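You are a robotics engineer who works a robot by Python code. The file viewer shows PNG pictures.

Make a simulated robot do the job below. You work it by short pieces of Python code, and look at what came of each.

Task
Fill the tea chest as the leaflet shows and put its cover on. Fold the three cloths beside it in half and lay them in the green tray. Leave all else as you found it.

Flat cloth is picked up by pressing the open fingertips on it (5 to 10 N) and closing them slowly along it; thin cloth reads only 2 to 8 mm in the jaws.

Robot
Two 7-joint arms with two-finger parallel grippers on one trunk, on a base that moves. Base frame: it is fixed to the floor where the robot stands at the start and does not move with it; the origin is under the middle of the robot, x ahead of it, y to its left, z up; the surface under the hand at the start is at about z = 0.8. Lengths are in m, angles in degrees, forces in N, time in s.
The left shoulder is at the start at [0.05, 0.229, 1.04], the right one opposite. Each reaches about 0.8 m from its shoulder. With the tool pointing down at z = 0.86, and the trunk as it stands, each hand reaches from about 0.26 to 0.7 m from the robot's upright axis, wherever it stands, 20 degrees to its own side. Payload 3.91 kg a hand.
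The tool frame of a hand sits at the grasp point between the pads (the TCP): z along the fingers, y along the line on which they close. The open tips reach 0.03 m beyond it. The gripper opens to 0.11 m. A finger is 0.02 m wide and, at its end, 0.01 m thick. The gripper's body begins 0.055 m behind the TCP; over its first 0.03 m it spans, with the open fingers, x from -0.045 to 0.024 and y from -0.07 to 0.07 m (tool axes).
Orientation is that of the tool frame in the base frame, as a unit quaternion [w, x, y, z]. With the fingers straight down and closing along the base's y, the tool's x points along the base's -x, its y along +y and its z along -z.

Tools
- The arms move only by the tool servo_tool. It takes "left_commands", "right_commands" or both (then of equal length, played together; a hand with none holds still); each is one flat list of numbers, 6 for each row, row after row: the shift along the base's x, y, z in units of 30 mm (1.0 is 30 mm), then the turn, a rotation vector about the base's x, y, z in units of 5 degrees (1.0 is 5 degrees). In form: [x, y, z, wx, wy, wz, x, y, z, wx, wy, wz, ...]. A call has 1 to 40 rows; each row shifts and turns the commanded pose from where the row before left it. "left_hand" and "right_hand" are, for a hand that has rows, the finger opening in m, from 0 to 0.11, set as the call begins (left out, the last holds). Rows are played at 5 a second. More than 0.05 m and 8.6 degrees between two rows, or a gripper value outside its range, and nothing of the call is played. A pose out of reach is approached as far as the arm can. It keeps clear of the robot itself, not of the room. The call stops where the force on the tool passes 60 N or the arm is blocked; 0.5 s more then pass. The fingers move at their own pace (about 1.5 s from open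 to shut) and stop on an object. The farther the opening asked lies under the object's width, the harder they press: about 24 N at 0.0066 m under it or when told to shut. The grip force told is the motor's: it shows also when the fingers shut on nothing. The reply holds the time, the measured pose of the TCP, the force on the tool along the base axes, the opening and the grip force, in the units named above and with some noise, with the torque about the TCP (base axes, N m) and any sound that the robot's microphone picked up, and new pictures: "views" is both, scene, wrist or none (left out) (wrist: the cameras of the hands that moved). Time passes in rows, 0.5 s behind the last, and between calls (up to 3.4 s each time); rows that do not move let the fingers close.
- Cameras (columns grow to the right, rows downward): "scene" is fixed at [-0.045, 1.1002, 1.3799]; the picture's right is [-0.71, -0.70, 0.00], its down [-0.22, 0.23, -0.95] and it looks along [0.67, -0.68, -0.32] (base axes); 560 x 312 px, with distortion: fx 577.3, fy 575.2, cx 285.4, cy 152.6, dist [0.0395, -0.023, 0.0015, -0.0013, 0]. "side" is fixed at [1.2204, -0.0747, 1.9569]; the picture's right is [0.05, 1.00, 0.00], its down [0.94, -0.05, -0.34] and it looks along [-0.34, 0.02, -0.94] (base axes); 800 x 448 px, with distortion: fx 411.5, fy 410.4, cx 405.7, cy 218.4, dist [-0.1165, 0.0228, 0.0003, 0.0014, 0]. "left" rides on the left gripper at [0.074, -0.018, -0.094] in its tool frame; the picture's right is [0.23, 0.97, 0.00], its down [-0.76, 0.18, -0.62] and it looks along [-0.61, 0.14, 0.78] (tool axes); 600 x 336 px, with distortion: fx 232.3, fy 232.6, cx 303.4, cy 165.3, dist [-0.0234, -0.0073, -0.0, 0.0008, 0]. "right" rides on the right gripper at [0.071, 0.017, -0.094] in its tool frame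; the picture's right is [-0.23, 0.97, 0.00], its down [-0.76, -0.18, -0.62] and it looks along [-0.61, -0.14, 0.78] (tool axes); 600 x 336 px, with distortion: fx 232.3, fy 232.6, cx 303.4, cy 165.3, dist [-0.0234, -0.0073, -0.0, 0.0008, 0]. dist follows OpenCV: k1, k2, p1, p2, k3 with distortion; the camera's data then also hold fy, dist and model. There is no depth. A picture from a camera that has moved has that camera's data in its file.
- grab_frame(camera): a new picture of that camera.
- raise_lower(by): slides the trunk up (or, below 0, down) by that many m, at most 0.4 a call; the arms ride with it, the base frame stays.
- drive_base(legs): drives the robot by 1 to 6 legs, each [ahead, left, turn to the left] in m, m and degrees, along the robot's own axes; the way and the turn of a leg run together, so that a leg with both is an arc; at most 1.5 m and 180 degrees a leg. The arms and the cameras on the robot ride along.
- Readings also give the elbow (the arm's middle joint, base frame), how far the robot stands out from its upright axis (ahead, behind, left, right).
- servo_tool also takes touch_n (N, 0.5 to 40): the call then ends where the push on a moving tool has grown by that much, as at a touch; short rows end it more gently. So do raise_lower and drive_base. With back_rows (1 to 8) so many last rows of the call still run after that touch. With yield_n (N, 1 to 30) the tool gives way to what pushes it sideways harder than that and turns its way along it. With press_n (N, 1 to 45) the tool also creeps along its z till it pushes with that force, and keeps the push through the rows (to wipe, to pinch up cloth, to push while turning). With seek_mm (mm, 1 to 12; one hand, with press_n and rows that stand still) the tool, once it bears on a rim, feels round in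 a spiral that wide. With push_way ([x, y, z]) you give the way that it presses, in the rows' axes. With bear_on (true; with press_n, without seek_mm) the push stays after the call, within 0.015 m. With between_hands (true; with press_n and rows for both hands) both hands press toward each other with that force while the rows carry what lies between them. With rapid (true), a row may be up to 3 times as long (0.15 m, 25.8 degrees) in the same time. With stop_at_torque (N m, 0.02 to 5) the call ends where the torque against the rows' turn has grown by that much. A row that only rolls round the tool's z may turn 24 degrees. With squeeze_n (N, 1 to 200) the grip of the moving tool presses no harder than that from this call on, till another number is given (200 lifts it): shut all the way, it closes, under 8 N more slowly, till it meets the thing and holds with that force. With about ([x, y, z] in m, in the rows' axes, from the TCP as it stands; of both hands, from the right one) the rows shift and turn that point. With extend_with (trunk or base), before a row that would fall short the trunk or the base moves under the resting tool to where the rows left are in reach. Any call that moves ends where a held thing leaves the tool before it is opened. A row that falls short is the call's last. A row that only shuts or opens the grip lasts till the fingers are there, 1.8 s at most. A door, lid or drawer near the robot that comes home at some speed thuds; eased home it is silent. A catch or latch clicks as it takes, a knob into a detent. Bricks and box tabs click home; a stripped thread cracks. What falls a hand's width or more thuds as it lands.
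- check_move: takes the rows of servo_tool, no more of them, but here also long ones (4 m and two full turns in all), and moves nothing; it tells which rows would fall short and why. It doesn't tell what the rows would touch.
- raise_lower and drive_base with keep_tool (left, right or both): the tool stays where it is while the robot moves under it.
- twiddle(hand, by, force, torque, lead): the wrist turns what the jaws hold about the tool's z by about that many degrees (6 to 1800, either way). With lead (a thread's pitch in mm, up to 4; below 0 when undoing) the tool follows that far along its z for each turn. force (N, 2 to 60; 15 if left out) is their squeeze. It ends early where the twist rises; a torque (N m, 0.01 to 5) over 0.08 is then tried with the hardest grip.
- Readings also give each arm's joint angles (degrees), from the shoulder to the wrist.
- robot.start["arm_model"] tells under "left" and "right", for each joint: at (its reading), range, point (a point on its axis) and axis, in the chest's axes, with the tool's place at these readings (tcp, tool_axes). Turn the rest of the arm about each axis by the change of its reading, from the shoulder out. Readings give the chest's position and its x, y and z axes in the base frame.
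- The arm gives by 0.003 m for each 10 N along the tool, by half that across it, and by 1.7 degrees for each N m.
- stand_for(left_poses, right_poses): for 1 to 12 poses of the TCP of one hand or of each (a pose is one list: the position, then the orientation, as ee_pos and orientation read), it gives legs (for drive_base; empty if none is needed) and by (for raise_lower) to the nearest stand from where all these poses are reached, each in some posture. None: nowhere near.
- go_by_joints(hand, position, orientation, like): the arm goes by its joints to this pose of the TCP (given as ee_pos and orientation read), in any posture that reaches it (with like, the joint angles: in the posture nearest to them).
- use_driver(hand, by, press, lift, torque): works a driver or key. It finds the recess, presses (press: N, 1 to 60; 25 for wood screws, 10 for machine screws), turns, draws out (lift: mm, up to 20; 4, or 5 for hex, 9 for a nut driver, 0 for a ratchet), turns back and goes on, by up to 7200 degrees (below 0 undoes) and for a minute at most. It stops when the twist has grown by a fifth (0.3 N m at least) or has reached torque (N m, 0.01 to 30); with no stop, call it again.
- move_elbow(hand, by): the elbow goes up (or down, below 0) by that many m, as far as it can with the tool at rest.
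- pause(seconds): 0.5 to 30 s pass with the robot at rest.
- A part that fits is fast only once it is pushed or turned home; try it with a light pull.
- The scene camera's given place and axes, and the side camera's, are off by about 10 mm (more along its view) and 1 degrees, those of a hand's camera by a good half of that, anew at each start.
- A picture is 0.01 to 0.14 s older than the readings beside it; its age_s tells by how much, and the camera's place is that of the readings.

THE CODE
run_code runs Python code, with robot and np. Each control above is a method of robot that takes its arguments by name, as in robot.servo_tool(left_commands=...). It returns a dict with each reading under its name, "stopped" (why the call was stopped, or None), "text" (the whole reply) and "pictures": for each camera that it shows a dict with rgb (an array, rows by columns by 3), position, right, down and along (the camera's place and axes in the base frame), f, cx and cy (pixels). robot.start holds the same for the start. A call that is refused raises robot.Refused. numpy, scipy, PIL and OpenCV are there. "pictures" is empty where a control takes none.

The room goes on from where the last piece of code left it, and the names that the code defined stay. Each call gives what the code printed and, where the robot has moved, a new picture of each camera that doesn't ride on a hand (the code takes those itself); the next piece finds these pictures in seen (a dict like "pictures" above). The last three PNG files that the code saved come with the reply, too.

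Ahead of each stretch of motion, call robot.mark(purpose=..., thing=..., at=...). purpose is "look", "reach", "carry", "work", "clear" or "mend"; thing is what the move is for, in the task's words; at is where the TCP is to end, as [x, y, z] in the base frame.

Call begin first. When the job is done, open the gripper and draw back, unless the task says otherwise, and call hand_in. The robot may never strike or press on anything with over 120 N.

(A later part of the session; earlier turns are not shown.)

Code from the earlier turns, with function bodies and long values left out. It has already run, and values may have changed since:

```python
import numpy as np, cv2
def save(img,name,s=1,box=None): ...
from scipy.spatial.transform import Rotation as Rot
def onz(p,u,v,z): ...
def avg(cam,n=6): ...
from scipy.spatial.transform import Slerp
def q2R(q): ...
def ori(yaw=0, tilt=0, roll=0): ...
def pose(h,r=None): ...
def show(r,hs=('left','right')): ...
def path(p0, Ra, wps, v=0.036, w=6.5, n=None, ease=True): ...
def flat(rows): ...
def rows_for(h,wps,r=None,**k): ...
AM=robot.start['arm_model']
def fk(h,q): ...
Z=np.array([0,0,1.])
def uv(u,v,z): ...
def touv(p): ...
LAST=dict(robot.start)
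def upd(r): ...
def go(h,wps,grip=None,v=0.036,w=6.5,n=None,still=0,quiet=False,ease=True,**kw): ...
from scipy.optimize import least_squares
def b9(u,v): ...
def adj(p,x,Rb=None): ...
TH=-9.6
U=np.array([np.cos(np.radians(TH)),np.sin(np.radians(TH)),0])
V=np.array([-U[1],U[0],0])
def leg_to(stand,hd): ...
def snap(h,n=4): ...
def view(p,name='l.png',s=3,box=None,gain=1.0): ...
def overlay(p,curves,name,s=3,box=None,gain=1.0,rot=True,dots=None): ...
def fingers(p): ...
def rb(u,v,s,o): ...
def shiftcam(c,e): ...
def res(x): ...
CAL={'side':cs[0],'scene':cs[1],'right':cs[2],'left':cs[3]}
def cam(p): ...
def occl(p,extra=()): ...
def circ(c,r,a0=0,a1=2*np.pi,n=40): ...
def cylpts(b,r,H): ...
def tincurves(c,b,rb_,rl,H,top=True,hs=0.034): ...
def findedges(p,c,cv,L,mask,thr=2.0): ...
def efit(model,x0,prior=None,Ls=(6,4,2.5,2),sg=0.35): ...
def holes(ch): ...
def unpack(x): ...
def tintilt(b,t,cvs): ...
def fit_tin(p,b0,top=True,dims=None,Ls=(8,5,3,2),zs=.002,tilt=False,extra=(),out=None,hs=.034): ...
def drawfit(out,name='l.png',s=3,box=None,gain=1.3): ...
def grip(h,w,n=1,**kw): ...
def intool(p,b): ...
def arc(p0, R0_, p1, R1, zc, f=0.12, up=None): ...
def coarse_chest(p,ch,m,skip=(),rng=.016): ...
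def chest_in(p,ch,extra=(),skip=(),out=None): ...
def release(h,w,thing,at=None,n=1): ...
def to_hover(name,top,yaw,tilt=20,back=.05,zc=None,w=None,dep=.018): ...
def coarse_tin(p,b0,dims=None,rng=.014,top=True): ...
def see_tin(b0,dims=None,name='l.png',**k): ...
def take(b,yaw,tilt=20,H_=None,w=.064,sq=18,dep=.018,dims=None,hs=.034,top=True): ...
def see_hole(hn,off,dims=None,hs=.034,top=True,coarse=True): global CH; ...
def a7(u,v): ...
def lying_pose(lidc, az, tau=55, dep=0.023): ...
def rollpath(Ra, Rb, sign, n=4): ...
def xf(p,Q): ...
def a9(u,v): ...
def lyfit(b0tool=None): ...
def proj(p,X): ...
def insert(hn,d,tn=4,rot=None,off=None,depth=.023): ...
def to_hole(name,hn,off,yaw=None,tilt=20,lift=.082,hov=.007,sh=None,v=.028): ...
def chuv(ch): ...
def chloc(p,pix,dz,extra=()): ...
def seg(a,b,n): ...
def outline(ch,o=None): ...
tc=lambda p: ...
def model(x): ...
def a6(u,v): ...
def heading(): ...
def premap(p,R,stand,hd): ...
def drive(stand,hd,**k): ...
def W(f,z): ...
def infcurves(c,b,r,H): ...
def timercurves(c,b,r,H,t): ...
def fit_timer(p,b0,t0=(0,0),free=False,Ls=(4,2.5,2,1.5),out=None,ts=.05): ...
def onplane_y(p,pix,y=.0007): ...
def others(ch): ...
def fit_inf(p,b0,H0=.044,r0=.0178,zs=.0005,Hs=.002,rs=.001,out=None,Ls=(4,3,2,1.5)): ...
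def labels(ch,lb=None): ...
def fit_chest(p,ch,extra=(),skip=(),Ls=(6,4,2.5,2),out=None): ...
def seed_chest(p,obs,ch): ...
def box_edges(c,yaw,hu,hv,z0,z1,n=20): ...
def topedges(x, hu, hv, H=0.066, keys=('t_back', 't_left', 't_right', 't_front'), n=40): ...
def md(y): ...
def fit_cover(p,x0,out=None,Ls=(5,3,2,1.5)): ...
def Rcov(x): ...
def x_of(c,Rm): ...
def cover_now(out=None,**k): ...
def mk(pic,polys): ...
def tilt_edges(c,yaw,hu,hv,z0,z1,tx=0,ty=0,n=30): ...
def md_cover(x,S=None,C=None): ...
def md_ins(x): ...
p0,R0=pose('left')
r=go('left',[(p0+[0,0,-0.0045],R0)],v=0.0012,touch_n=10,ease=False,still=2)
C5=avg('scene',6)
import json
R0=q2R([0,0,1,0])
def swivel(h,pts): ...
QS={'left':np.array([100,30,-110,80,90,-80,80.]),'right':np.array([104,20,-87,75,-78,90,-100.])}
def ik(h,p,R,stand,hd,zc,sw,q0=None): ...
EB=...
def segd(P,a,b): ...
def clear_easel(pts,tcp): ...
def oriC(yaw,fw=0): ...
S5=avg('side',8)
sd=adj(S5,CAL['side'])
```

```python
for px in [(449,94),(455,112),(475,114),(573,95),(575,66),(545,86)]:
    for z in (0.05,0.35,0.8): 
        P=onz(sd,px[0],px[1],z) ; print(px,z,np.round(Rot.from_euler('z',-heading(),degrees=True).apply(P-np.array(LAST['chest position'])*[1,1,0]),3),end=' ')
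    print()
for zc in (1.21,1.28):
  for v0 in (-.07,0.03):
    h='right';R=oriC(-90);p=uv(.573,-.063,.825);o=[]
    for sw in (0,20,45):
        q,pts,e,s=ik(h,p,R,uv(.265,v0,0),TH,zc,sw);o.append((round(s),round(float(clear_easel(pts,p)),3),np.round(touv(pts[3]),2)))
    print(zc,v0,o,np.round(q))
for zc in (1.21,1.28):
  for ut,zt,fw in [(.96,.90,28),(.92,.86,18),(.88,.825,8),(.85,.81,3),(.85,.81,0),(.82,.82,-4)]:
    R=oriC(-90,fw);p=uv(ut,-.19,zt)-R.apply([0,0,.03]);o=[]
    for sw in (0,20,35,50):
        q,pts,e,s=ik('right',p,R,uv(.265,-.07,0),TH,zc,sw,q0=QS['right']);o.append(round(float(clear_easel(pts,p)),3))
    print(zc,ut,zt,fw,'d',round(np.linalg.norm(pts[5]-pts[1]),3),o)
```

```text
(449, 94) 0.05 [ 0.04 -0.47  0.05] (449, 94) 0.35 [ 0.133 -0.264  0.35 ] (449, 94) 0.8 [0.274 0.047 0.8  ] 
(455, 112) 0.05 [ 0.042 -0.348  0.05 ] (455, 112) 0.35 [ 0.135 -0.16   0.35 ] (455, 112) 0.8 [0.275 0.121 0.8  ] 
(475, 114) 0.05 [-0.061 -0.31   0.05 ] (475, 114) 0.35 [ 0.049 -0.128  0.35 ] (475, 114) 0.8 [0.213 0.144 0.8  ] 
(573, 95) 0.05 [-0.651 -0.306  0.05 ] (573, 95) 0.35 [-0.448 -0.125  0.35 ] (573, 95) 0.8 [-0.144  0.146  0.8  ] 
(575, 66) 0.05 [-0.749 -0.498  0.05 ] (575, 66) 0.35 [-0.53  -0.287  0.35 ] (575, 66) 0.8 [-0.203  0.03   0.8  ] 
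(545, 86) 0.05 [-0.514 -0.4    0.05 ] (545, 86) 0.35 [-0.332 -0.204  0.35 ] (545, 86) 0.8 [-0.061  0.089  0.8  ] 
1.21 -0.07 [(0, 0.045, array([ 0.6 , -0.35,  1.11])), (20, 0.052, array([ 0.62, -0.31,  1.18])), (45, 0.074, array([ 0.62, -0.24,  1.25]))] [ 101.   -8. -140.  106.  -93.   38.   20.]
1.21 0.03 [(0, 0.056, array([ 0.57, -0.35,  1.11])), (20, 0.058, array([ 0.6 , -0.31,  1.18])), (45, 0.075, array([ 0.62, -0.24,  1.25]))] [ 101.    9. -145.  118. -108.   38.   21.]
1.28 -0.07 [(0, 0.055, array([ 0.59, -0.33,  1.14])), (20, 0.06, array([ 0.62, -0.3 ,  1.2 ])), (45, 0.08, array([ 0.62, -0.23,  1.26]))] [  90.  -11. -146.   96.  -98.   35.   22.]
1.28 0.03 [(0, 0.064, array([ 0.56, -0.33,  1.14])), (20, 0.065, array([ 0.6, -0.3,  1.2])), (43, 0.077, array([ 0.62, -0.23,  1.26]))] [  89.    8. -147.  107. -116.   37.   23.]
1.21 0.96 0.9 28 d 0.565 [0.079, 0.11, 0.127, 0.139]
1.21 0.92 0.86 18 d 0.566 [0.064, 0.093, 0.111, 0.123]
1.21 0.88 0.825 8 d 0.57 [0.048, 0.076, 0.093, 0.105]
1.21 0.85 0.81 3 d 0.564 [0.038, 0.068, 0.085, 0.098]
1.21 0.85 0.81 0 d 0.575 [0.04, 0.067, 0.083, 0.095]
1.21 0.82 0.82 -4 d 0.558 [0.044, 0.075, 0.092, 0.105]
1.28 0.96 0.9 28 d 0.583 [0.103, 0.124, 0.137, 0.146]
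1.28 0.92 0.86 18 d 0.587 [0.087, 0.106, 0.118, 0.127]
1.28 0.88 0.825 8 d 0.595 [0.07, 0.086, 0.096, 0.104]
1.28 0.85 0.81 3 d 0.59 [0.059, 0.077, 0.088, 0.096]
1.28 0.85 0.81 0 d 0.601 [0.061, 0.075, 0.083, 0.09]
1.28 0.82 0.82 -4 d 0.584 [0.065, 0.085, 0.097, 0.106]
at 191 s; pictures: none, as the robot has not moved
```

```python
def cloth_quad(pic,c,seed,z=0.797,thr=22,show_=None):
    img=cv2.GaussianBlur(pic['rgb'],(0,0),0.6).astype(float);q=proj(c,np.array([seed]))[0].round().astype(int)
    col=np.median(img[q[1]-4:q[1]+5,q[0]-4:q[0]+5].reshape(-1,3),0)
    # rectified top view, 1 mm per px
    s=touv(seed);us=np.arange(-.16,.16,.001)+s[0];vs=np.arange(-.16,.16,.001)+s[1]
    G=us[:,None,None]*U+vs[None,:,None]*V+z*Z;px=proj(c,G.reshape(-1,3)).reshape(len(us),len(vs),2).astype(np.float32)
    T=cv2.remap(img.astype(np.float32),px[...,0],px[...,1],cv2.INTER_CUBIC)
    bg=np.array([52,50,46.]);a=((T-bg)@(col-bg))/((col-bg)@(col-bg));e=np.linalg.norm(T-bg-a[...,None]*(col-bg),axis=2)
    m=((a>.5)&(e<thr)).astype(np.uint8);n,l=cv2.connectedComponents(m);m=l==l[160,160]
    return us,vs,m,T
CL={}
for nm,v_ in dict(orange=.607,cream=.322,purple=.037).items():
    us,vs,m,T=cloth_quad(S5,sd,uv(.575,v_,.797));CL[nm]=(us,vs,m)
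    ii,jj=np.nonzero(m);vc=vs[jj].mean();uc=us[ii].mean();print(nm,'centre',round(uc,4),round(vc,4),'area',m.sum()*1e-6)
    for dv in(-.11,-.1,-.05,0,.05,.1,.11):
        j=np.argmin(abs(vs-vc-dv));k=np.nonzero(m[:,j])[0];print('   dv',dv,'u',round(us[k[0]],3),round(us[k[-1]],3),'mid',round((us[k[0]]+us[k[-1]])/2,4))
    for du in(-.11,-.05,0,.05,.11):
        i=np.argmin(abs(us-uc-du));k=np.nonzero(m[i])[0];print('   du',du,'v',round(vs[k[0]],3),round(vs[k[-1]],3))
def rows2(wl,wr,n=None,**k):
    a=rows_for('left',wl,n=n,**k);b=rows_for('right',wr,n=n,**k);N=max(len(a),len(b))
    if len(a)!=N: a=rows_for('left',wl,n=N,**k)
    if len(b)!=N: b=rows_for('right',wr,n=N,**k)
    return a,b
def chk2(wl,wr,**k):
    a,b=rows2(wl,wr,**k);r=robot.check_move(left_commands=flat(a),right_commands=flat(b));print(len(a),r['text']);return r
def go2(wl,wr,grip=None,v=.036,w=6.5,n=None,still=0,ease=True,**kw):
    a,b=rows2(wl,wr,v=v,w=w,n=n,ease=ease)
    if still: a=np.vstack([a,np.zeros((still,6))]);b=np.vstack([b,np.zeros((still,6))])
    if grip is not None: kw.update(left_hand=grip,right_hand=grip)
    r=upd(robot.servo_tool(left_commands=flat(a),right_commands=flat(b),**kw));show(r);print('  swivel',sws());return r
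def sws(): return [round(float(swivel(h,fk(h,LAST[h+'_joint angles'])[2])),1) for h in('left','right')]
stO=uv(.195,.52,0);RC=oriC(-90)
pl,Rl=premap(uv(.577,.707,.97),RC,stO,TH);pr,Rr=premap(uv(.577,.507,.97),RC,stO,TH)
print(touv(pl),touv(pr))
a,Ra=pose('left');sl=Slerp([0,1],Rot.concatenate([Ra,Rl]))
wl=[(a+[-.003,0,.05],Ra),(uv(.92,.47,1.02),sl(.14)),(uv(.74,.25,1.02),sl(.6)),(pl,Rl)]
wr=[(pr,Rr)]
chk2(wl,wr)
```

```text
orange centre 0.5822 0.6034 area 0.063066
   dv -0.11 u 0.45 0.702 mid 0.576
   dv -0.1 u 0.451 0.701 mid 0.576
   dv -0.05 u 0.457 0.706 mid 0.5815
   dv 0 u 0.457 0.713 mid 0.585
   dv 0.05 u 0.46 0.71 mid 0.585
   dv 0.1 u 0.459 0.709 mid 0.584
   dv 0.11 u 0.457 0.708 mid 0.5825
   du -0.11 v 0.486 0.734
   du -0.05 v 0.481 0.731
   du 0 v 0.474 0.73
   du 0.05 v 0.474 0.724
   du 0.11 v 0.477 0.723
cream centre 0.5804 0.318 area 0.062841
   dv -0.11 u 0.448 0.699 mid 0.5735
   dv -0.1 u 0.45 0.7 mid 0.575
   dv -0.05 u 0.455 0.705 mid 0.58
   dv 0 u 0.456 0.71 mid 0.583
   dv 0.05 u 0.459 0.708 mid 0.5835
   dv 0.1 u 0.457 0.706 mid 0.5815
   dv 0.11 u 0.456 0.706 mid 0.581
   du -0.11 v 0.2 0.448
   du -0.05 v 0.196 0.445
   du 0 v 0.189 0.443
   du 0.05 v 0.19 0.438
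   du 0.11 v 0.192 0.44
purple centre 0.577 0.0326 area 0.062675
   dv -0.11 u 0.445 0.695 mid 0.57
   dv -0.1 u 0.447 0.697 mid 0.572
   dv -0.05 u 0.452 0.701 mid 0.5765
   dv 0 u 0.452 0.708 mid 0.58
   dv 0.05 u 0.456 0.705 mid 0.5805
   dv 0.1 u 0.454 0.704 mid 0.579
   dv 0.11 u 0.452 0.703 mid 0.5775
   du -0.11 v -0.086 0.163
   du -0.05 v -0.09 0.159
   du 0 v -0.095 0.157
   du 0.05 v -0.094 0.152
   du 0.11 v -0.092 0.153
[0.5192 0.1234 0.97  ] [0.3333 0.0498 0.97  ]
28 every row is in reach
at 191 s; pictures: scene, side
```

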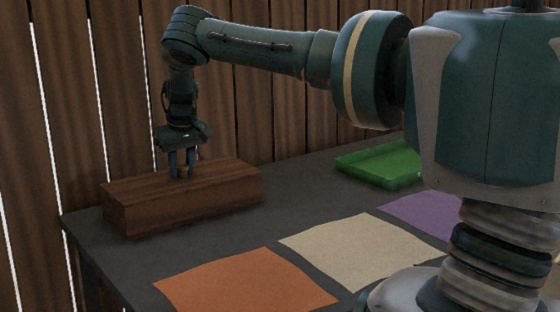

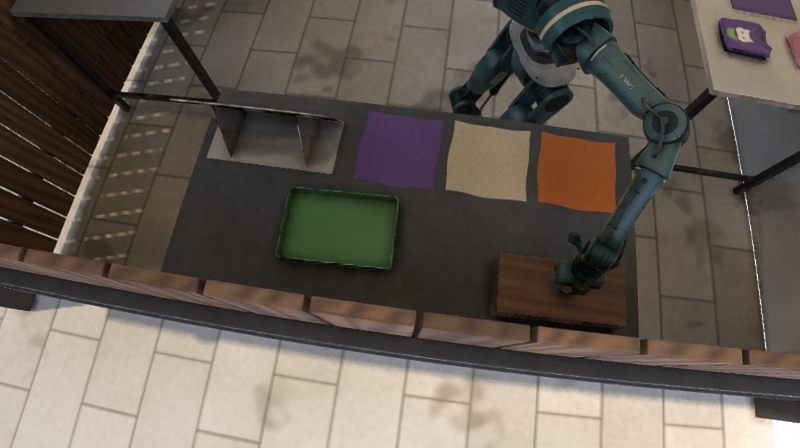

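```python
release('left',0.06,'cover of the tea chest')
a,Ra=pose('left')
wl=[(a+[-.004,0,.055],Ra),(uv(.92,.47,1.02),sl(.14)),(uv(.74,.25,1.02),sl(.6)),(pl,Rl)]
robot.mark(purpose='reach',thing='orange cloth',at=uv(.584,.703,.825).tolist())
A,B=rows2(wl,wr,w=7.5)
r=upd(robot.servo_tool(left_commands=flat(A),right_commands=flat(B),right_hand=0.06));show(r);print(sws())
p=snap('left',3);view(p,'l.png',2)
```

```text
t 192.0 stopped None base [0.2703, 0.3717, -77.7] chest [0.2703, 0.3698, 1.2096]
  left [1.0553, 0.361, 0.9199] yaw/roll/tilt [-9.3  0.  11.7] F [0.0, -0.5, 1.2] T [0.07, 0.01, 0.01] w 0.06 g 0.1 elb [0.7869, 0.4909, 1.254] q [52.6, 107.7, -93.3, 70.0, 110.8, -48.0, 26.5]
  > left joints allow a turn about the tool's z of: [200.0, -150.0]
t 197.4 stopped None base [0.2704, 0.3717, -77.7] chest [0.2708, 0.37, 1.2097]
  left [0.5319, 0.0349, 0.9649] yaw/roll/tilt [-167.9    0.1   -0.1] F [0.2, -0.2, -0.3] T [0.03, 0.05, 0.01] w 0.0602 g 0.0 elb [0.7561, 0.2261, 1.0941] q [56.4, 47.1, -61.6, 120.1, 71.7, -103.0, -24.6]
  right [0.338, -0.0051, 0.9705] yaw/roll/tilt [-167.7   -0.2    0.1] F [-0.3, -0.2, 0.2] T [0.05, -0.06, 0.02] w 0.0597 g 0.1 elb [0.0399, -0.0361, 1.182] q [84.9, 18.8, -93.6, 105.9, -95.8, 86.5, -2.9]
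  > left joints allow a turn about the tool's z of: [150.0, -200.0]
  > right joints allow a turn about the tool's z of: [180.0, -170.0]
[-20.3, -0.6]
at 197 s; pictures: scene, side, l.png
```

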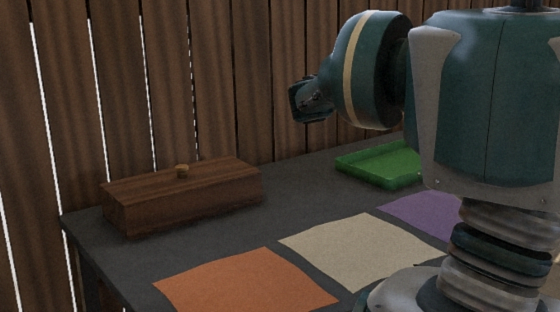

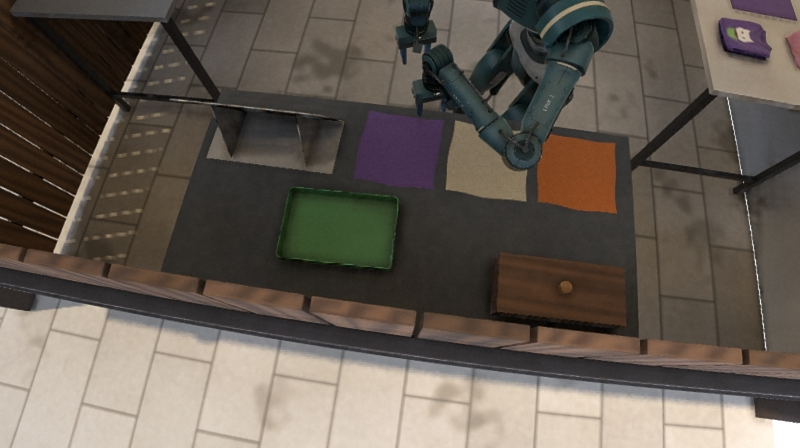

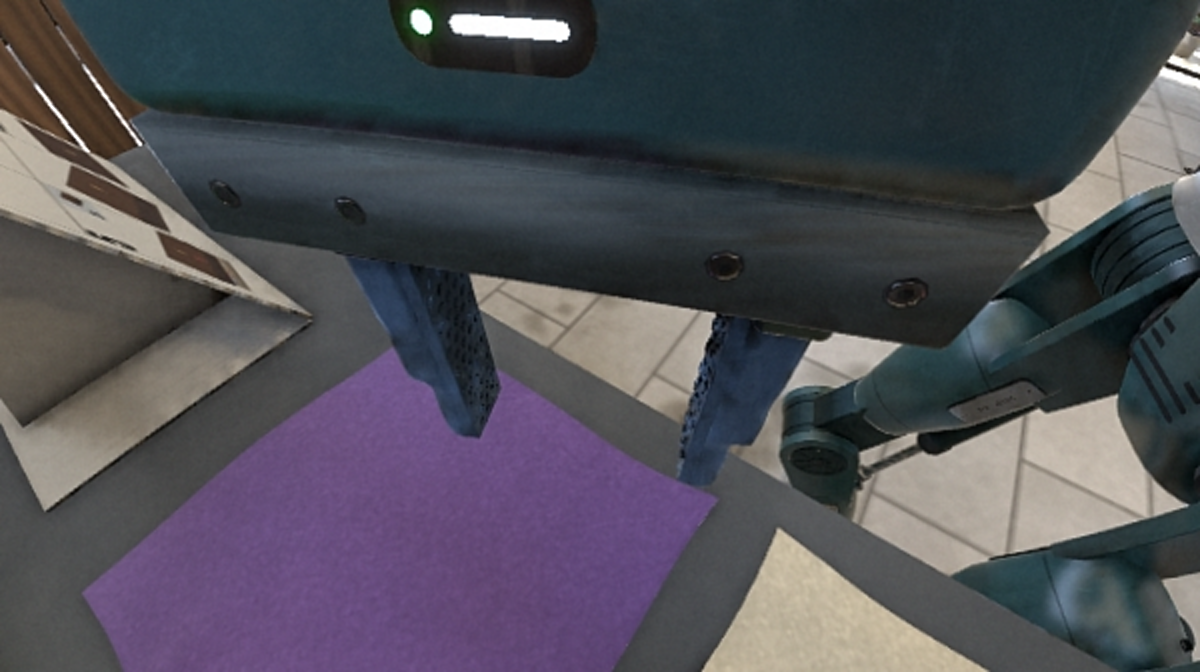

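```python
A1,B1=A.copy(),B.copy()
qL0=[52.6,107.7,-93.3,70.0,110.8,-48.0,26.5];qR0=[118.2,93.4,-78.1,125.8,-91.8,95.2,-141.0];qL1=LAST['left_joint angles'];qR1=LAST['right_joint angles'];hd1=heading()
r=drive(stO,TH)
pL=snap('left',5);pR=snap('right',5);view(pL,'l.png',2);view(pR,'r.png',2)
print(touv(pL['tcp']),touv(pR['tcp']))
```

```text
leg [-0.075  0.09  68.401]
t 200.8 stopped None base [0.2777, 0.4784, -9.7] chest [0.2789, 0.4783, 1.2098]
  left [0.6862, 0.598, 0.9654] yaw/roll/tilt [-99.4   0.1  -0.1] F [0.4, -0.1, -0.4] T [-0.02, 0.06, 0.01] w 0.0602 g 0.1 elb [0.591, 0.8772, 1.0941] q [56.4, 47.1, -61.5, 120.2, 71.7, -103.0, -24.5]
  right [0.6529, 0.4026, 0.9708] yaw/roll/tilt [-99.2  -0.2   0.1] F [0.3, -0.3, 0.0] T [0.03, 0.04, 0.01] w 0.0597 g 0.0 elb [0.5709, 0.115, 1.1819] q [84.9, 18.8, -93.5, 105.8, -95.8, 86.5, -3.0]
stand [0.1952 0.5181 1.2098] 0.027473811368986745
[0.5769 0.7041 0.9654] [0.5766 0.5058 0.9708]
at 201 s; pictures: scene, side, l.png, r.png
```

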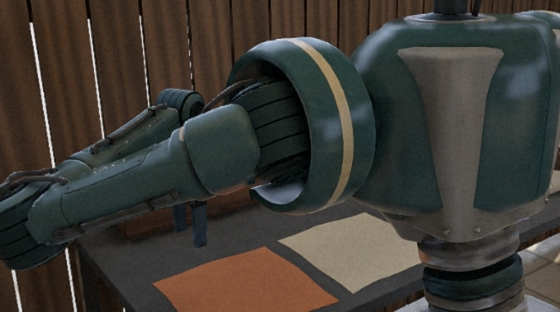

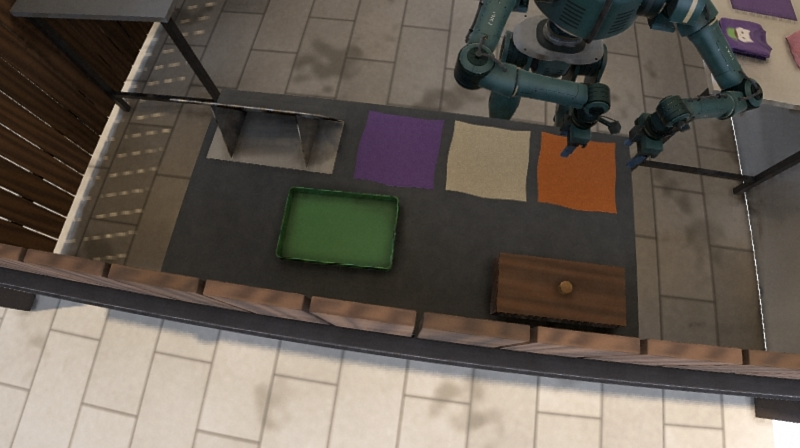

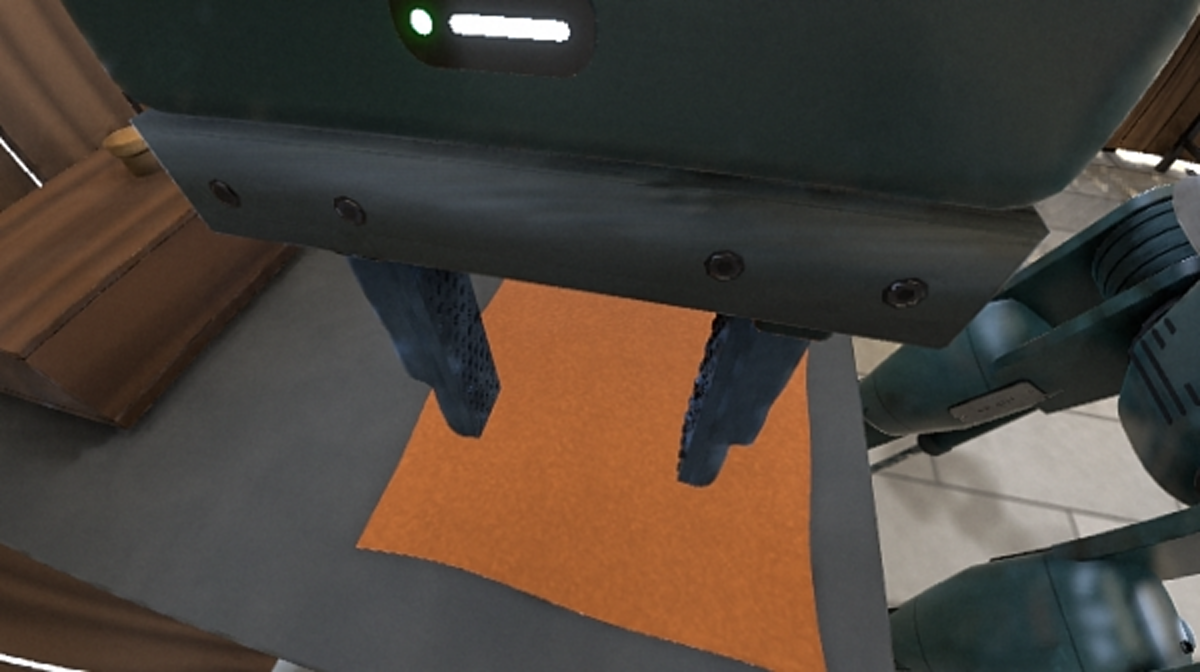

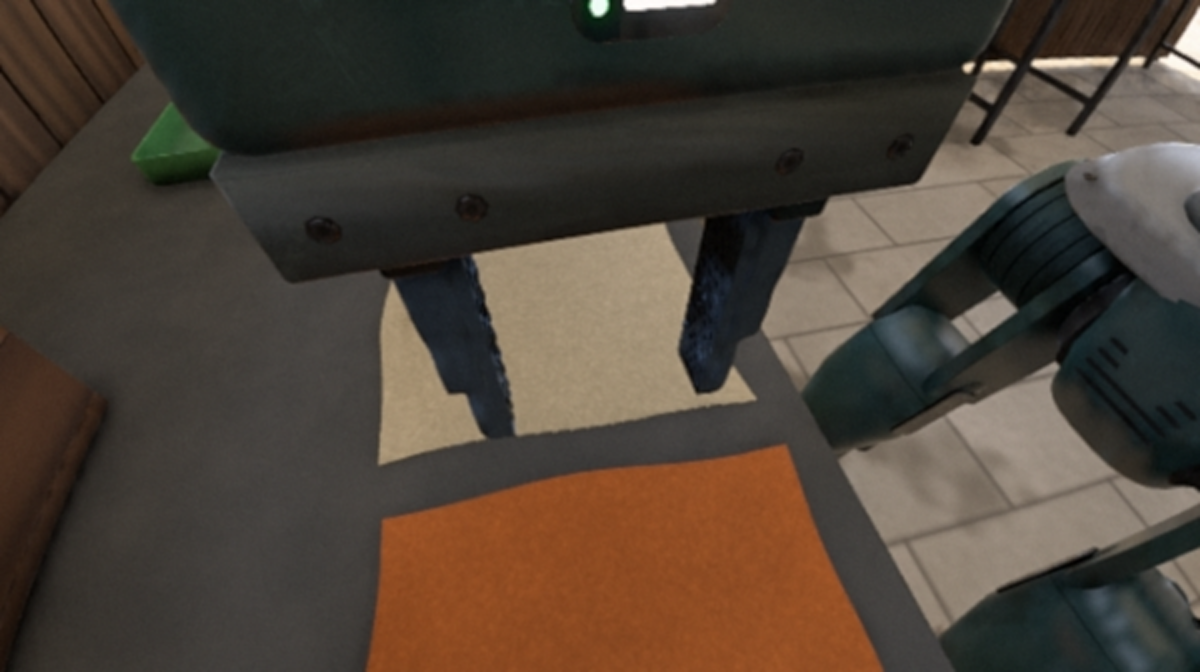

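```python
def edges_hand(p,seed,vpin,z=0.798):
    us,vs,m,T=cloth_quad(p,cam(p),seed,z=z,thr=45)
    o=[]
    for v_ in vpin:
        j=np.argmin(abs(vs-v_));k=np.nonzero(m[:,j])[0]
        if len(k): o.append((round(v_,3),round(us[k[0]],4),round(us[k[-1]],4),round((us[k[0]]+us[k[-1]])/2,4)))
    print(p['h'],'u-edges',[tuple(map(float,a)) for a in o])
    o=[]
    for du in(-.1,-.03,0,.03,.1):
        i=np.argmin(abs(us-touv(seed)[0]-du));k=np.nonzero(m[i])[0]
        if len(k): o.append((round(us[i],3),round(vs[k[0]],4),round(vs[k[-1]],4)))
    print('   v-edges',[tuple(map(float,a)) for a in o])
    return np.clip(T[::-1,::-1],0,255).astype(np.uint8)
T1=edges_hand(pL,uv(.58,.66,.798),[.66,.68,.70,.715]);T2=edges_hand(pR,uv(.58,.52,.798),[.49,.505,.52,.54])
save(np.hstack([T1,T2]),'a.png',2)
def jac(h,q):
    t,R,pts=fk(h,q);J=np.zeros((6,7))
    for i in range(7):
        d=np.array(q,float);d[i]+=.01;t2,R2,_=fk(h,d);J[:3,i]=(t2-t)/np.radians(.01);J[3:,i]=Rot.from_matrix(R2@R.T).as_rotvec()/np.radians(.01)
    return J,t,R,pts
def emu(h,q,rows,hd,null=None,W=None,sub=2):
    q=np.array(q,float);Ri=Rot.from_euler('z',-hd,degrees=True);t,R,_=fk(h,q);R=Rot.from_matrix(R);out=[]
    for row in rows:
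        for s in range(sub):
            t=t+Ri.apply(row[:3]*.03/sub);R=Rot.from_rotvec(Ri.apply(row[3:]*5/sub),degrees=True)*R
            for it in range(3):
                J,tt,RR,pts=jac(h,q);e=np.r_[t-tt,(R*Rot.from_matrix(RR).inv()).as_rotvec()]
                Wm=np.diag(W if W is not None else np.ones(7));Jp=Wm@J.T@np.linalg.inv(J@Wm@J.T+1e-6*np.eye(6));dq=Jp@e
                if null and it==0: dq=dq+(np.eye(7)-Jp@J)@null(h,q)
                q=q+np.degrees(dq)
        out.append(q.copy())
    return np.array(out)
for k in (0,.01,.03,.1):
  for nm,ref in dict(mid=lambda h:np.mean(AM[h]['range'],1),start=lambda h:np.array(AM[h]['at'])).items():
    o=[]
    for h,q0,rows in(('left',qL0,A1),('right',qR0,B1)):
        q=emu(h,q0,rows,hd1,null=lambda h,q:k*np.radians(ref(h)-q))[-1];o.append(round(float(swivel(h,fk(h,q)[2])),1))
    print(k,nm,o)
```

```text
left u-edges [(0.66, 0.459, 0.704, 0.5815), (0.68, 0.46, 0.702, 0.581), (0.7, 0.459, 0.702, 0.5805), (0.715, 0.457, 0.702, 0.5795)]
   v-edges [(0.48, 0.587, 0.735), (0.55, 0.51, 0.733), (0.58, 0.51, 0.731), (0.61, 0.51, 0.728), (0.68, 0.51, 0.727)]
right u-edges [(0.49, 0.45, 0.701, 0.5755), (0.505, 0.452, 0.701, 0.5765), (0.52, 0.455, 0.702, 0.5785), (0.54, 0.457, 0.704, 0.5805)]
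   v-edges [(0.48, 0.484, 0.601), (0.55, 0.477, 0.584), (0.58, 0.473, 0.578), (0.61, 0.473, 0.571), (0.68, 0.476, 0.556)]
0 mid [-20.3, -0.0]
0 start [-20.3, -0.0]
0.01 mid [-22.9, -8.7]
0.01 start [-1.5, -0.2]
0.03 mid [-25.7, -10.1]
0.03 start [16.5, -0.3]
0.1 mid [-26.9, -1.4]
0.1 start [25.1, 0.4]
at 201 s; pictures: a.png
```

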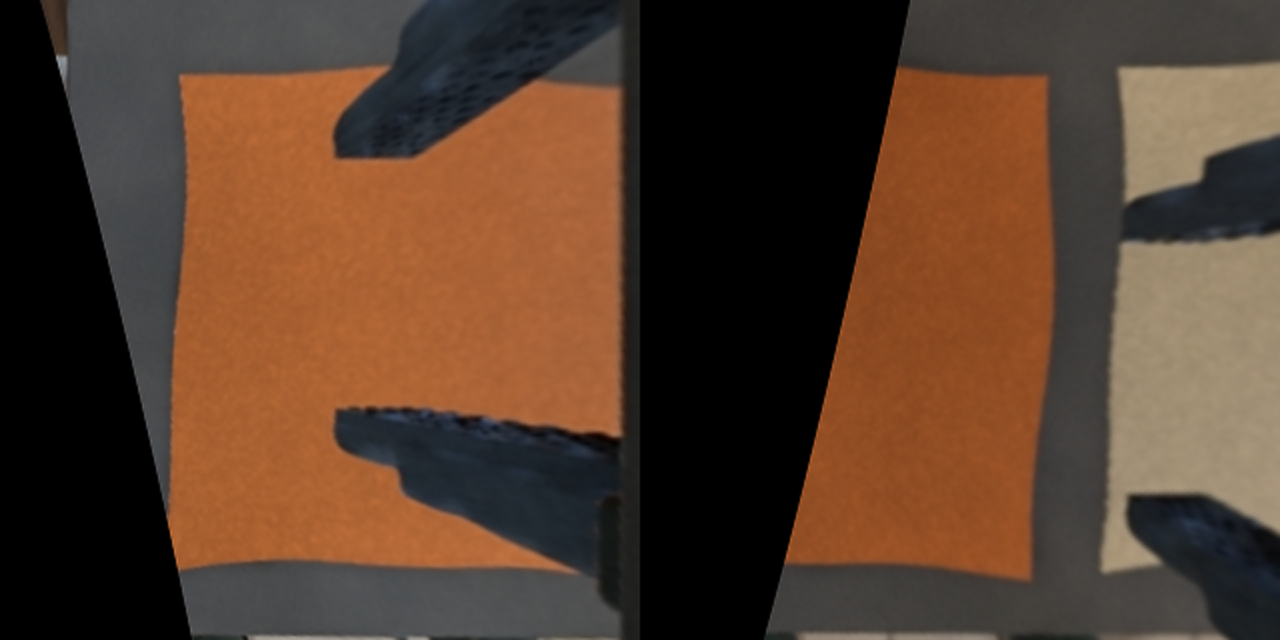

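```python
def tipP(u,v,z,fw=0,yaw=-90):
    R=oriC(yaw,fw);return (uv(u,v,z)-R.apply([0,0,.03]),R)
def sim(h,q,stand,zc,wps,hd=TH,v=.03,label=''):
    Rz=Rot.from_euler('z',hd,degrees=True);o=np.array([stand[0],stand[1],zc]);t,R,_=fk(h,q)
    rows=path(Rz.apply(t)+o,Rz*Rot.from_matrix(R),wps,v=v);Q=emu(h,q,rows,hd,sub=1);cl=[];sw=[];dd=[]
    for q in Q:
        t,R,pts=fk(h,q);cl.append(clear_easel(Rz.apply(pts)+o,Rz.apply(t)+o));sw.append(swivel(h,pts));dd.append(np.linalg.norm(pts[5]-pts[1]))
    rg=np.array(AM[h]['range']);mg=np.minimum(Q-rg[:,0],rg[:,1]-Q).min(0)
    if label: print(' ',label,h,'sw',np.round(sw[::max(1,len(sw)//5)]+[sw[-1]]),'clear',round(min(cl),3),'dmax',round(max(dd),3),'margin',round(mg.min()),'j',mg.argmin()+1)
    return Q[-1]
stT=uv(.265,-.075,0);stO_=np.array(LAST['chest position'])*[1,1,0]
def shiftp(w,a,b): return [(p+b-a,R) for p,R in w]
def LAY(v,z0=.797,ue=.85): return [tipP(ue+.108,v,z0+.105,24),tipP(ue+.07,v,z0+.065,17),tipP(ue+.03,v,z0+.028,8),tipP(ue,v,z0+.011,2)]
for h,vp,vl in(('right',.505,-.193),('left',.701,.003)):
  for sw0 in ((None,20,30,40) if h=='right' else (None,)):
    q=LAST[h+'_joint angles']
    if sw0 is not None: q=ik(h,*pose(h),stO_,TH,1.21,sw0,q0=np.array(q))[0]
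    print(h,sw0)
    q=sim(h,q,stO_,1.21,[tipP(.58,vp,.797)],label='down')
    q=sim(h,q,stO_,1.21,[tipP(.585,vp,.90),tipP(.68,vp-.03,1.0,6)]+shiftp([tipP(.95,vl,1.015,22)],stT,stO_),label='up')
    q=sim(h,q,stT,1.21,LAY(vl),label='lay')
    q=sim(h,q,stT,1.21,[tipP(.82,vl,.822,-3),tipP(.81,vl,.90,0),tipP(.80,vl,1.0,0)],label='away')
```

```text
right None
  down right sw [-1. -1. -1. -0. -0. -0. -0. -0.] clear 0.399 dmax 0.443 margin 29 j 6
  up right sw [-0. -0.  0.  1.  1.  1.  1.] clear 0.399 dmax 0.564 margin 27 j 6
  lay right sw [1. 1. 2. 2. 1. 0. 0.] clear 0.038 dmax 0.576 margin 35 j 2
  away right sw [ 0.  0. -0. -1. -2. -2.] clear 0.04 dmax 0.563 margin 23 j 6
right 20
  down right sw [20. 20. 20. 21. 21. 21. 21. 21.] clear 0.44 dmax 0.443 margin 25 j 3
  up right sw [21. 21. 21. 20. 20. 19. 19.] clear 0.44 dmax 0.564 margin 26 j 3
  lay right sw [19. 20. 21. 20. 19. 18. 18.] clear 0.064 dmax 0.576 margin 33 j 2
  away right sw [18. 18. 18. 17. 17. 16.] clear 0.067 dmax 0.563 margin 35 j 6
right 30
  down right sw [30. 30. 31. 31. 31. 32. 32. 32.] clear 0.471 dmax 0.443 margin 17 j 3
  up right sw [32. 31. 30. 30. 29. 28. 28.] clear 0.463 dmax 0.564 margin 18 j 3
  lay right sw [28. 28. 29. 29. 27. 26. 26.] clear 0.074 dmax 0.576 margin 26 j 3
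  away right sw [26. 26. 26. 26. 25. 25.] clear 0.077 dmax 0.563 margin 27 j 3
right 40
  down right sw [40. 41. 41. 42. 43. 43. 43. 43.] clear 0.508 dmax 0.443 margin 9 j 3
  up right sw [43. 41. 40. 39. 38. 36. 36.] clear 0.48 dmax 0.564 margin 10 j 3
  lay right sw [36. 37. 38. 37. 35. 34. 34.] clear 0.083 dmax 0.576 margin 18 j 3
  away right sw [34. 34. 34. 34. 33. 33.] clear 0.086 dmax 0.563 margin 19 j 3
left None
  down left sw [-20. -20. -19. -19. -18. -18. -18. -18.] clear 0.864 dmax 0.389 margin 13 j 6
  up left sw [-18. -20. -23. -24. -25. -25. -25.] clear 0.785 dmax 0.573 margin 8 j 6
  lay left sw [-25. -24. -24. -25. -26. -27. -27.] clear 0.249 dmax 0.585 margin 27 j 2
  away left sw [-27. -27. -27. -28. -29. -29.] clear 0.228 dmax 0.572 margin 7 j 6
at 201 s; pictures: none, as the robot has not moved
```

```python
RC2=oriC(-91.5)
robot.mark(purpose='reach',thing='orange cloth',at=uv(.5822,.701,.825).tolist())
r=go2([(uv(.5822,.701,.835),RC2)],[(uv(.577,.505,.836),RC2)],v=.025)
pL=snap('left',3);pR=snap('right',3)
robot.mark(purpose='work',thing='orange cloth',at=uv(.5822,.701,.825).tolist())
r=upd(robot.servo_tool(left_commands=[0.]*6*7,right_commands=[0.]*6*7,press_n=7));show(r)
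print(r['left_mean force'],r['right_mean force'],touv(pose('left')[0]),touv(pose('right')[0]))
pL=snap('left',3);pR=snap('right',3);view(pL,'l.png',2);view(pR,'r.png',2)
```

```text
t 202.8 stopped None base [0.2776, 0.4785, -9.7] chest [0.2787, 0.4788, 1.2098]
  left [0.6906, 0.5945, 0.8346] yaw/roll/tilt [-101.    -0.1   -0.2] F [0.2, 0.0, -0.2] T [0.0, 0.04, 0.01] w 0.0602 g 0.0 elb [0.569, 0.8679, 1.049] q [45.2, 44.2, -69.9, 108.8, 56.6, -87.8, -31.7]
  right [0.653, 0.4025, 0.8362] yaw/roll/tilt [-101.    -0.2    0. ] F [0.2, -0.3, 0.1] T [0.08, 0.04, 0.02] w 0.0597 g 0.1 elb [0.561, 0.129, 1.112] q [72.0, 16.4, -102.9, 96.3, -109.7, 74.8, -3.9]
  > left joints allow a turn about the tool's z of: [150.0, -240.0]
  > right joints allow a turn about the tool's z of: [210.0, -170.0]
  swivel [-18.2, -1.0]
t 204.4 stopped None base [0.2776, 0.4785, -9.7] chest [0.2779, 0.4789, 1.2102]
  left [0.6913, 0.5947, 0.8277] yaw/roll/tilt [-101.    -0.3   -0.4] F [0.2, 1.3, 6.6] T [0.11, 0.13, -0.01] w 0.06 g 0.0 elb [0.5689, 0.8659, 1.0459] q [44.7, 43.7, -70.3, 107.6, 56.0, -87.1, -32.3]
  right [0.6529, 0.4024, 0.8301] yaw/roll/tilt [-101.1    0.1    0.1] F [-0.6, -1.4, 8.4] T [-0.04, 0.05, 0.03] w 0.0597 g 0.0 elb [0.5609, 0.1309, 1.1092] q [71.4, 16.1, -103.4, 95.6, -110.5, 74.2, -4.0]
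  > left joints allow a turn about the tool's z of: [150.0, -250.0]
  > right joints allow a turn about the tool's z of: [210.0, -170.0]
[0.37, 0.81, 4.37] [-0.21, -0.86, 4.78] [0.5824 0.7017 0.8277] [0.5766 0.5056 0.8301]
at 204 s; pictures: scene, side, l.png, r.png
```

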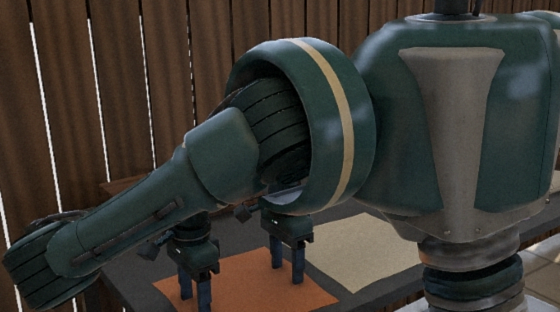

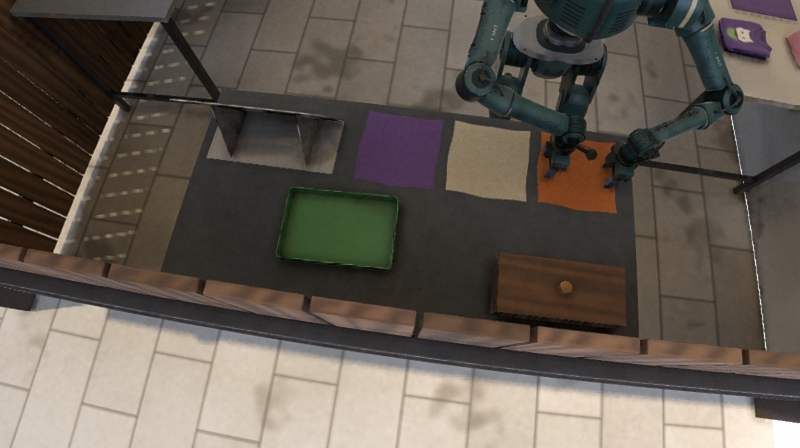

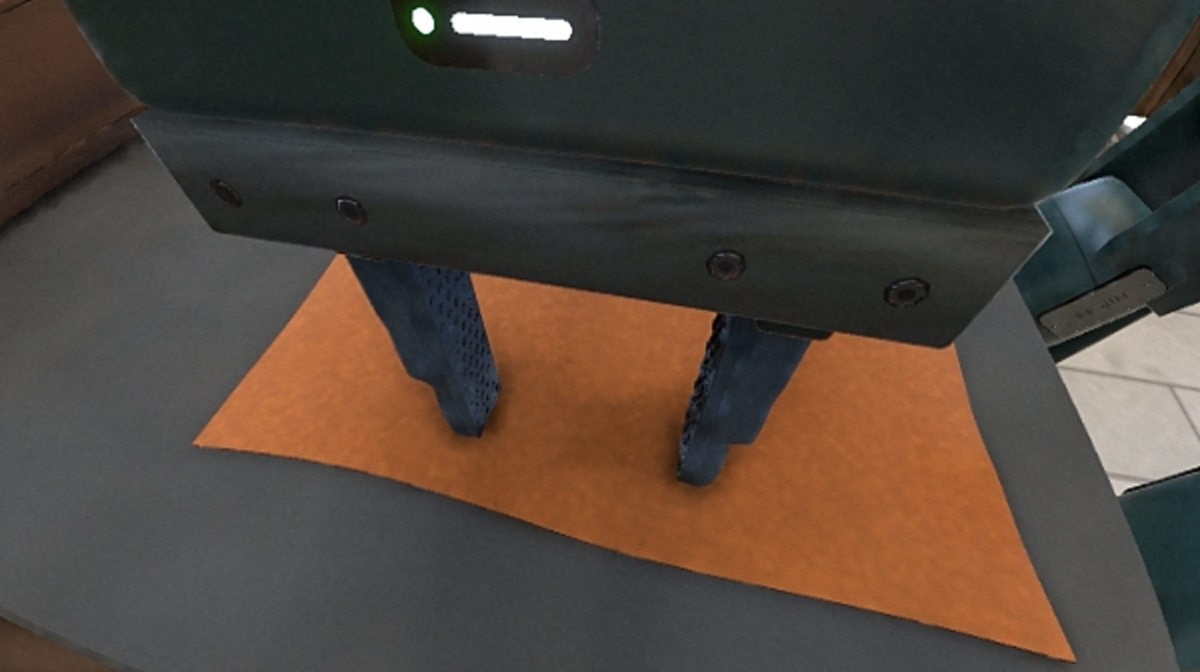

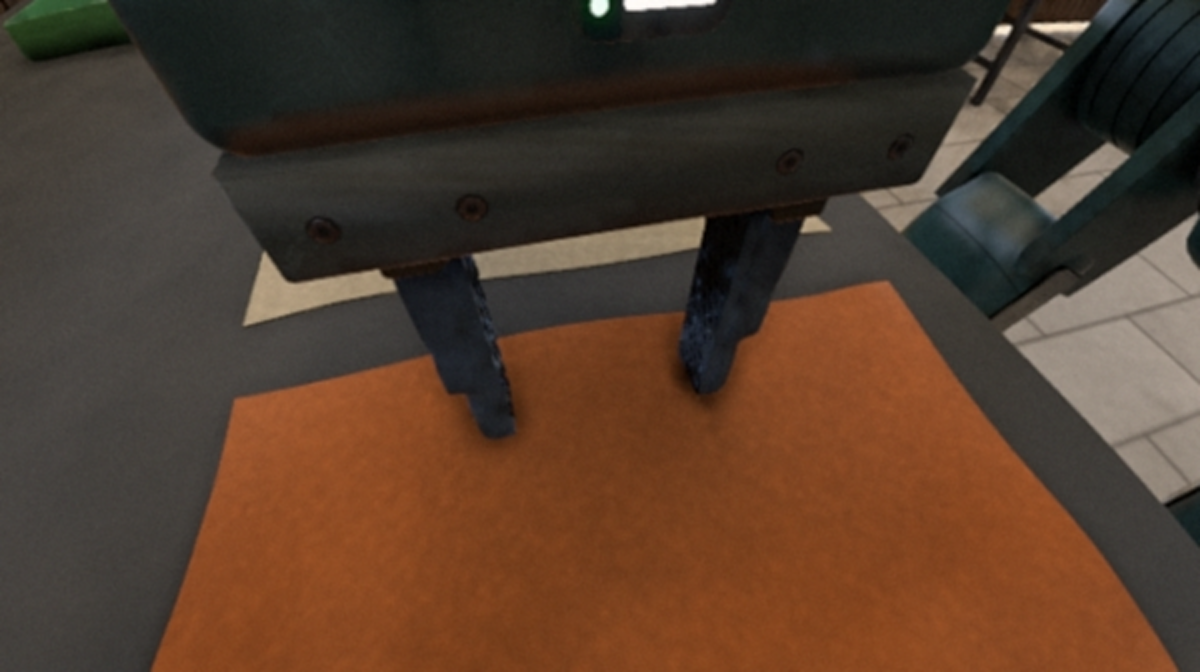

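```python
r=upd(robot.servo_tool(left_commands=[0.]*6*10,right_commands=[0.]*6*10,press_n=7,left_hand=0.0,right_hand=0.0,squeeze_n=7.5));show(r)
pL=snap('left',3);pR=snap('right',3);view(pL,'l.png',2);view(pR,'r.png',2)
```

```text
t 211.5 stopped None base [0.2776, 0.4785, -9.7] chest [0.2782, 0.4789, 1.2101]
  left [0.6911, 0.594, 0.8276] yaw/roll/tilt [-101.     0.1    0.1] F [1.2, -0.3, 6.2] T [0.06, 0.02, 0.0] w 0.0027 g 7.8 elb [0.567, 0.867, 1.046] q [44.4, 43.9, -70.0, 107.9, 55.9, -86.6, -32.3]
  right [0.6534, 0.4035, 0.83] yaw/roll/tilt [-101.1    0.2   -0.1] F [0.9, 0.4, 6.4] T [0.0, -0.01, 0.05] w 0.0029 g 8.0 elb [0.561, 0.131, 1.1079] q [71.3, 16.1, -103.2, 95.6, -110.6, 74.1, -3.9]
  > left joints allow a turn about the tool's z of: [150.0, -250.0]
  > right joints allow a turn about the tool's z of: [210.0, -170.0]
at 211 s; pictures: scene, side, l.png, r.png
```

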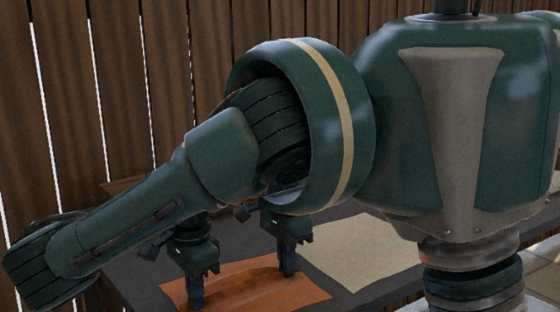

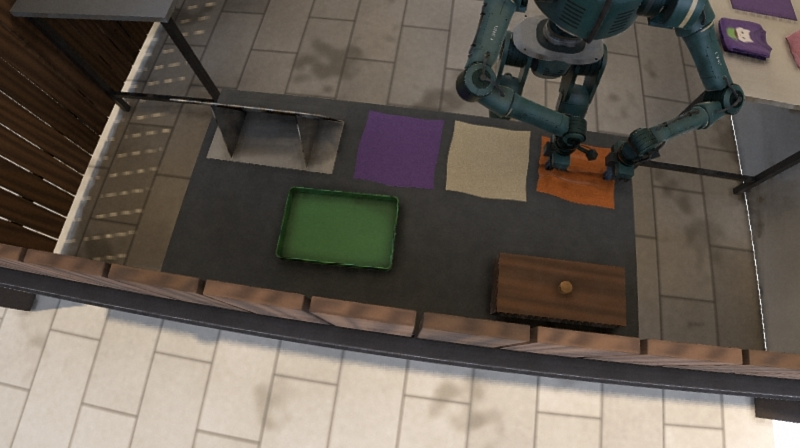

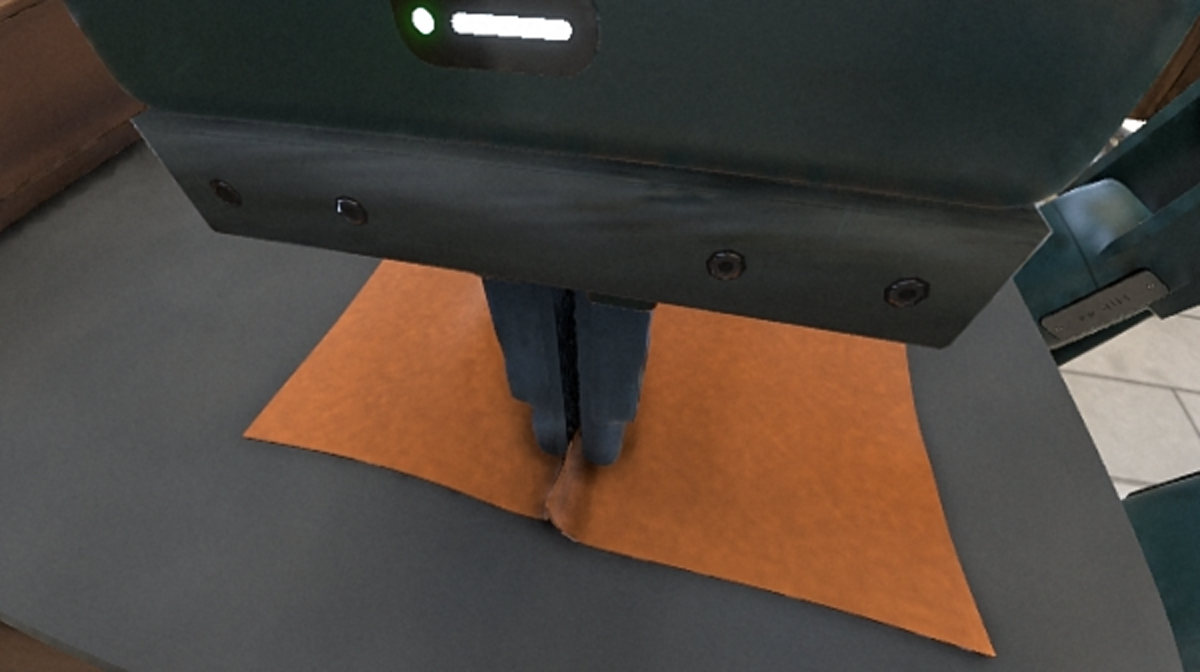

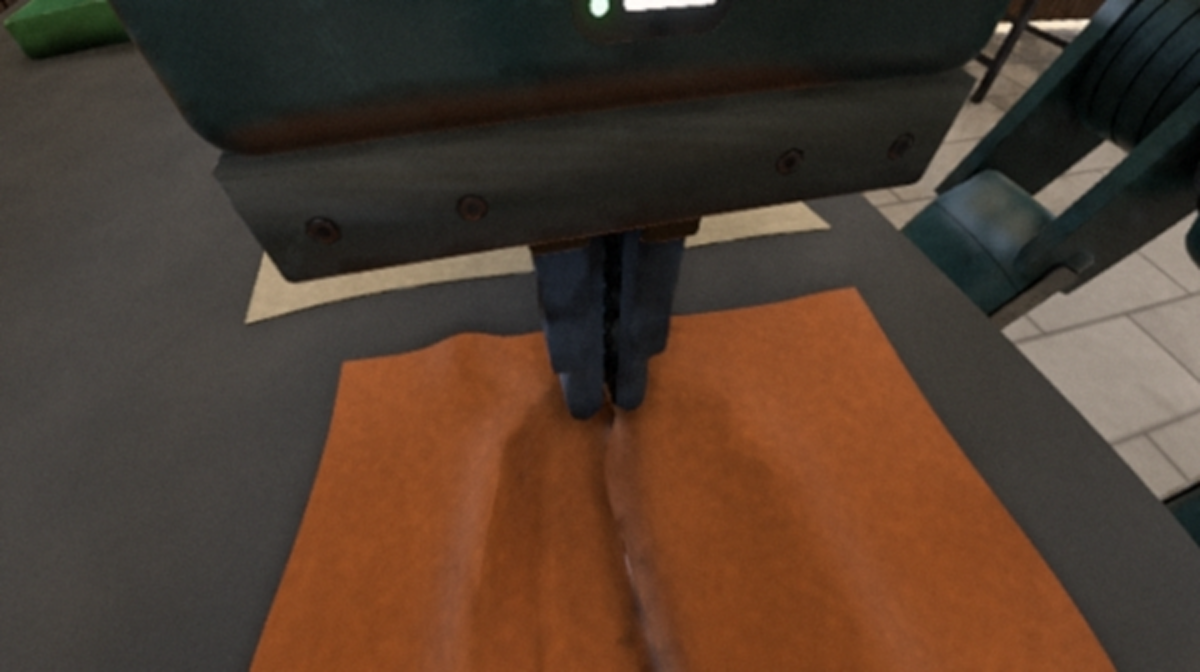

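```python
T1=edges_hand(pL,uv(.545,.66,.798),[.66,.68,.70,.715]);T2=edges_hand(pR,uv(.545,.52,.798),[.485,.505,.52,.54])
save(np.hstack([T1,T2]),'a.png',2)
def px2(p,u,v,z=.798): # from 2x rotated view
    H,W=p['rgb'].shape[:2];return touv(onz(cam(p),W-1-((u+.5)/2-.5),H-1-((v+.5)/2-.5),z))
print('L',px2(pL,245,436,.797),px2(pL,996,657,.797),touv(pL['tcp']))
print('R',px2(pR,343,362,.799),px2(pR,855,288,.799),touv(pR['tcp']))
S6=avg('side',5);C6=avg('scene',5);save(np.clip(S6['rgb']*1.6,0,255).astype(np.uint8),'b.png',8,(520,120,650,220));save(np.clip(C6['rgb']*1.6,0,255).astype(np.uint8),'c.png',6,(140,220,350,312))
```

```text
left u-edges [(0.66, 0.478, 0.567, 0.5225), (0.68, 0.48, 0.566, 0.523), (0.7, 0.479, 0.565, 0.522), (0.715, 0.479, 0.574, 0.5265)]
   v-edges [(0.515, 0.643, 0.736), (0.545, 0.643, 0.734), (0.575, 0.717, 0.733)]
right u-edges [(0.485, 0.465, 0.666, 0.5655), (0.505, 0.468, 0.669, 0.5685), (0.52, 0.471, 0.671, 0.571), (0.54, 0.473, 0.676, 0.5745)]
   v-edges [(0.515, 0.483, 0.605), (0.545, 0.486, 0.596), (0.575, 0.518, 0.587), (0.645, 0.471, 0.57)]
L [0.6858 0.7237 0.797 ] [0.4737 0.7405 0.797 ] [0.5824 0.7009 0.8276]
R [0.6646 0.4705 0.799 ] [0.4663 0.4862 0.799 ] [0.577  0.5068 0.83  ]
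at 211 s; pictures: a.png, b.png, c.png
```

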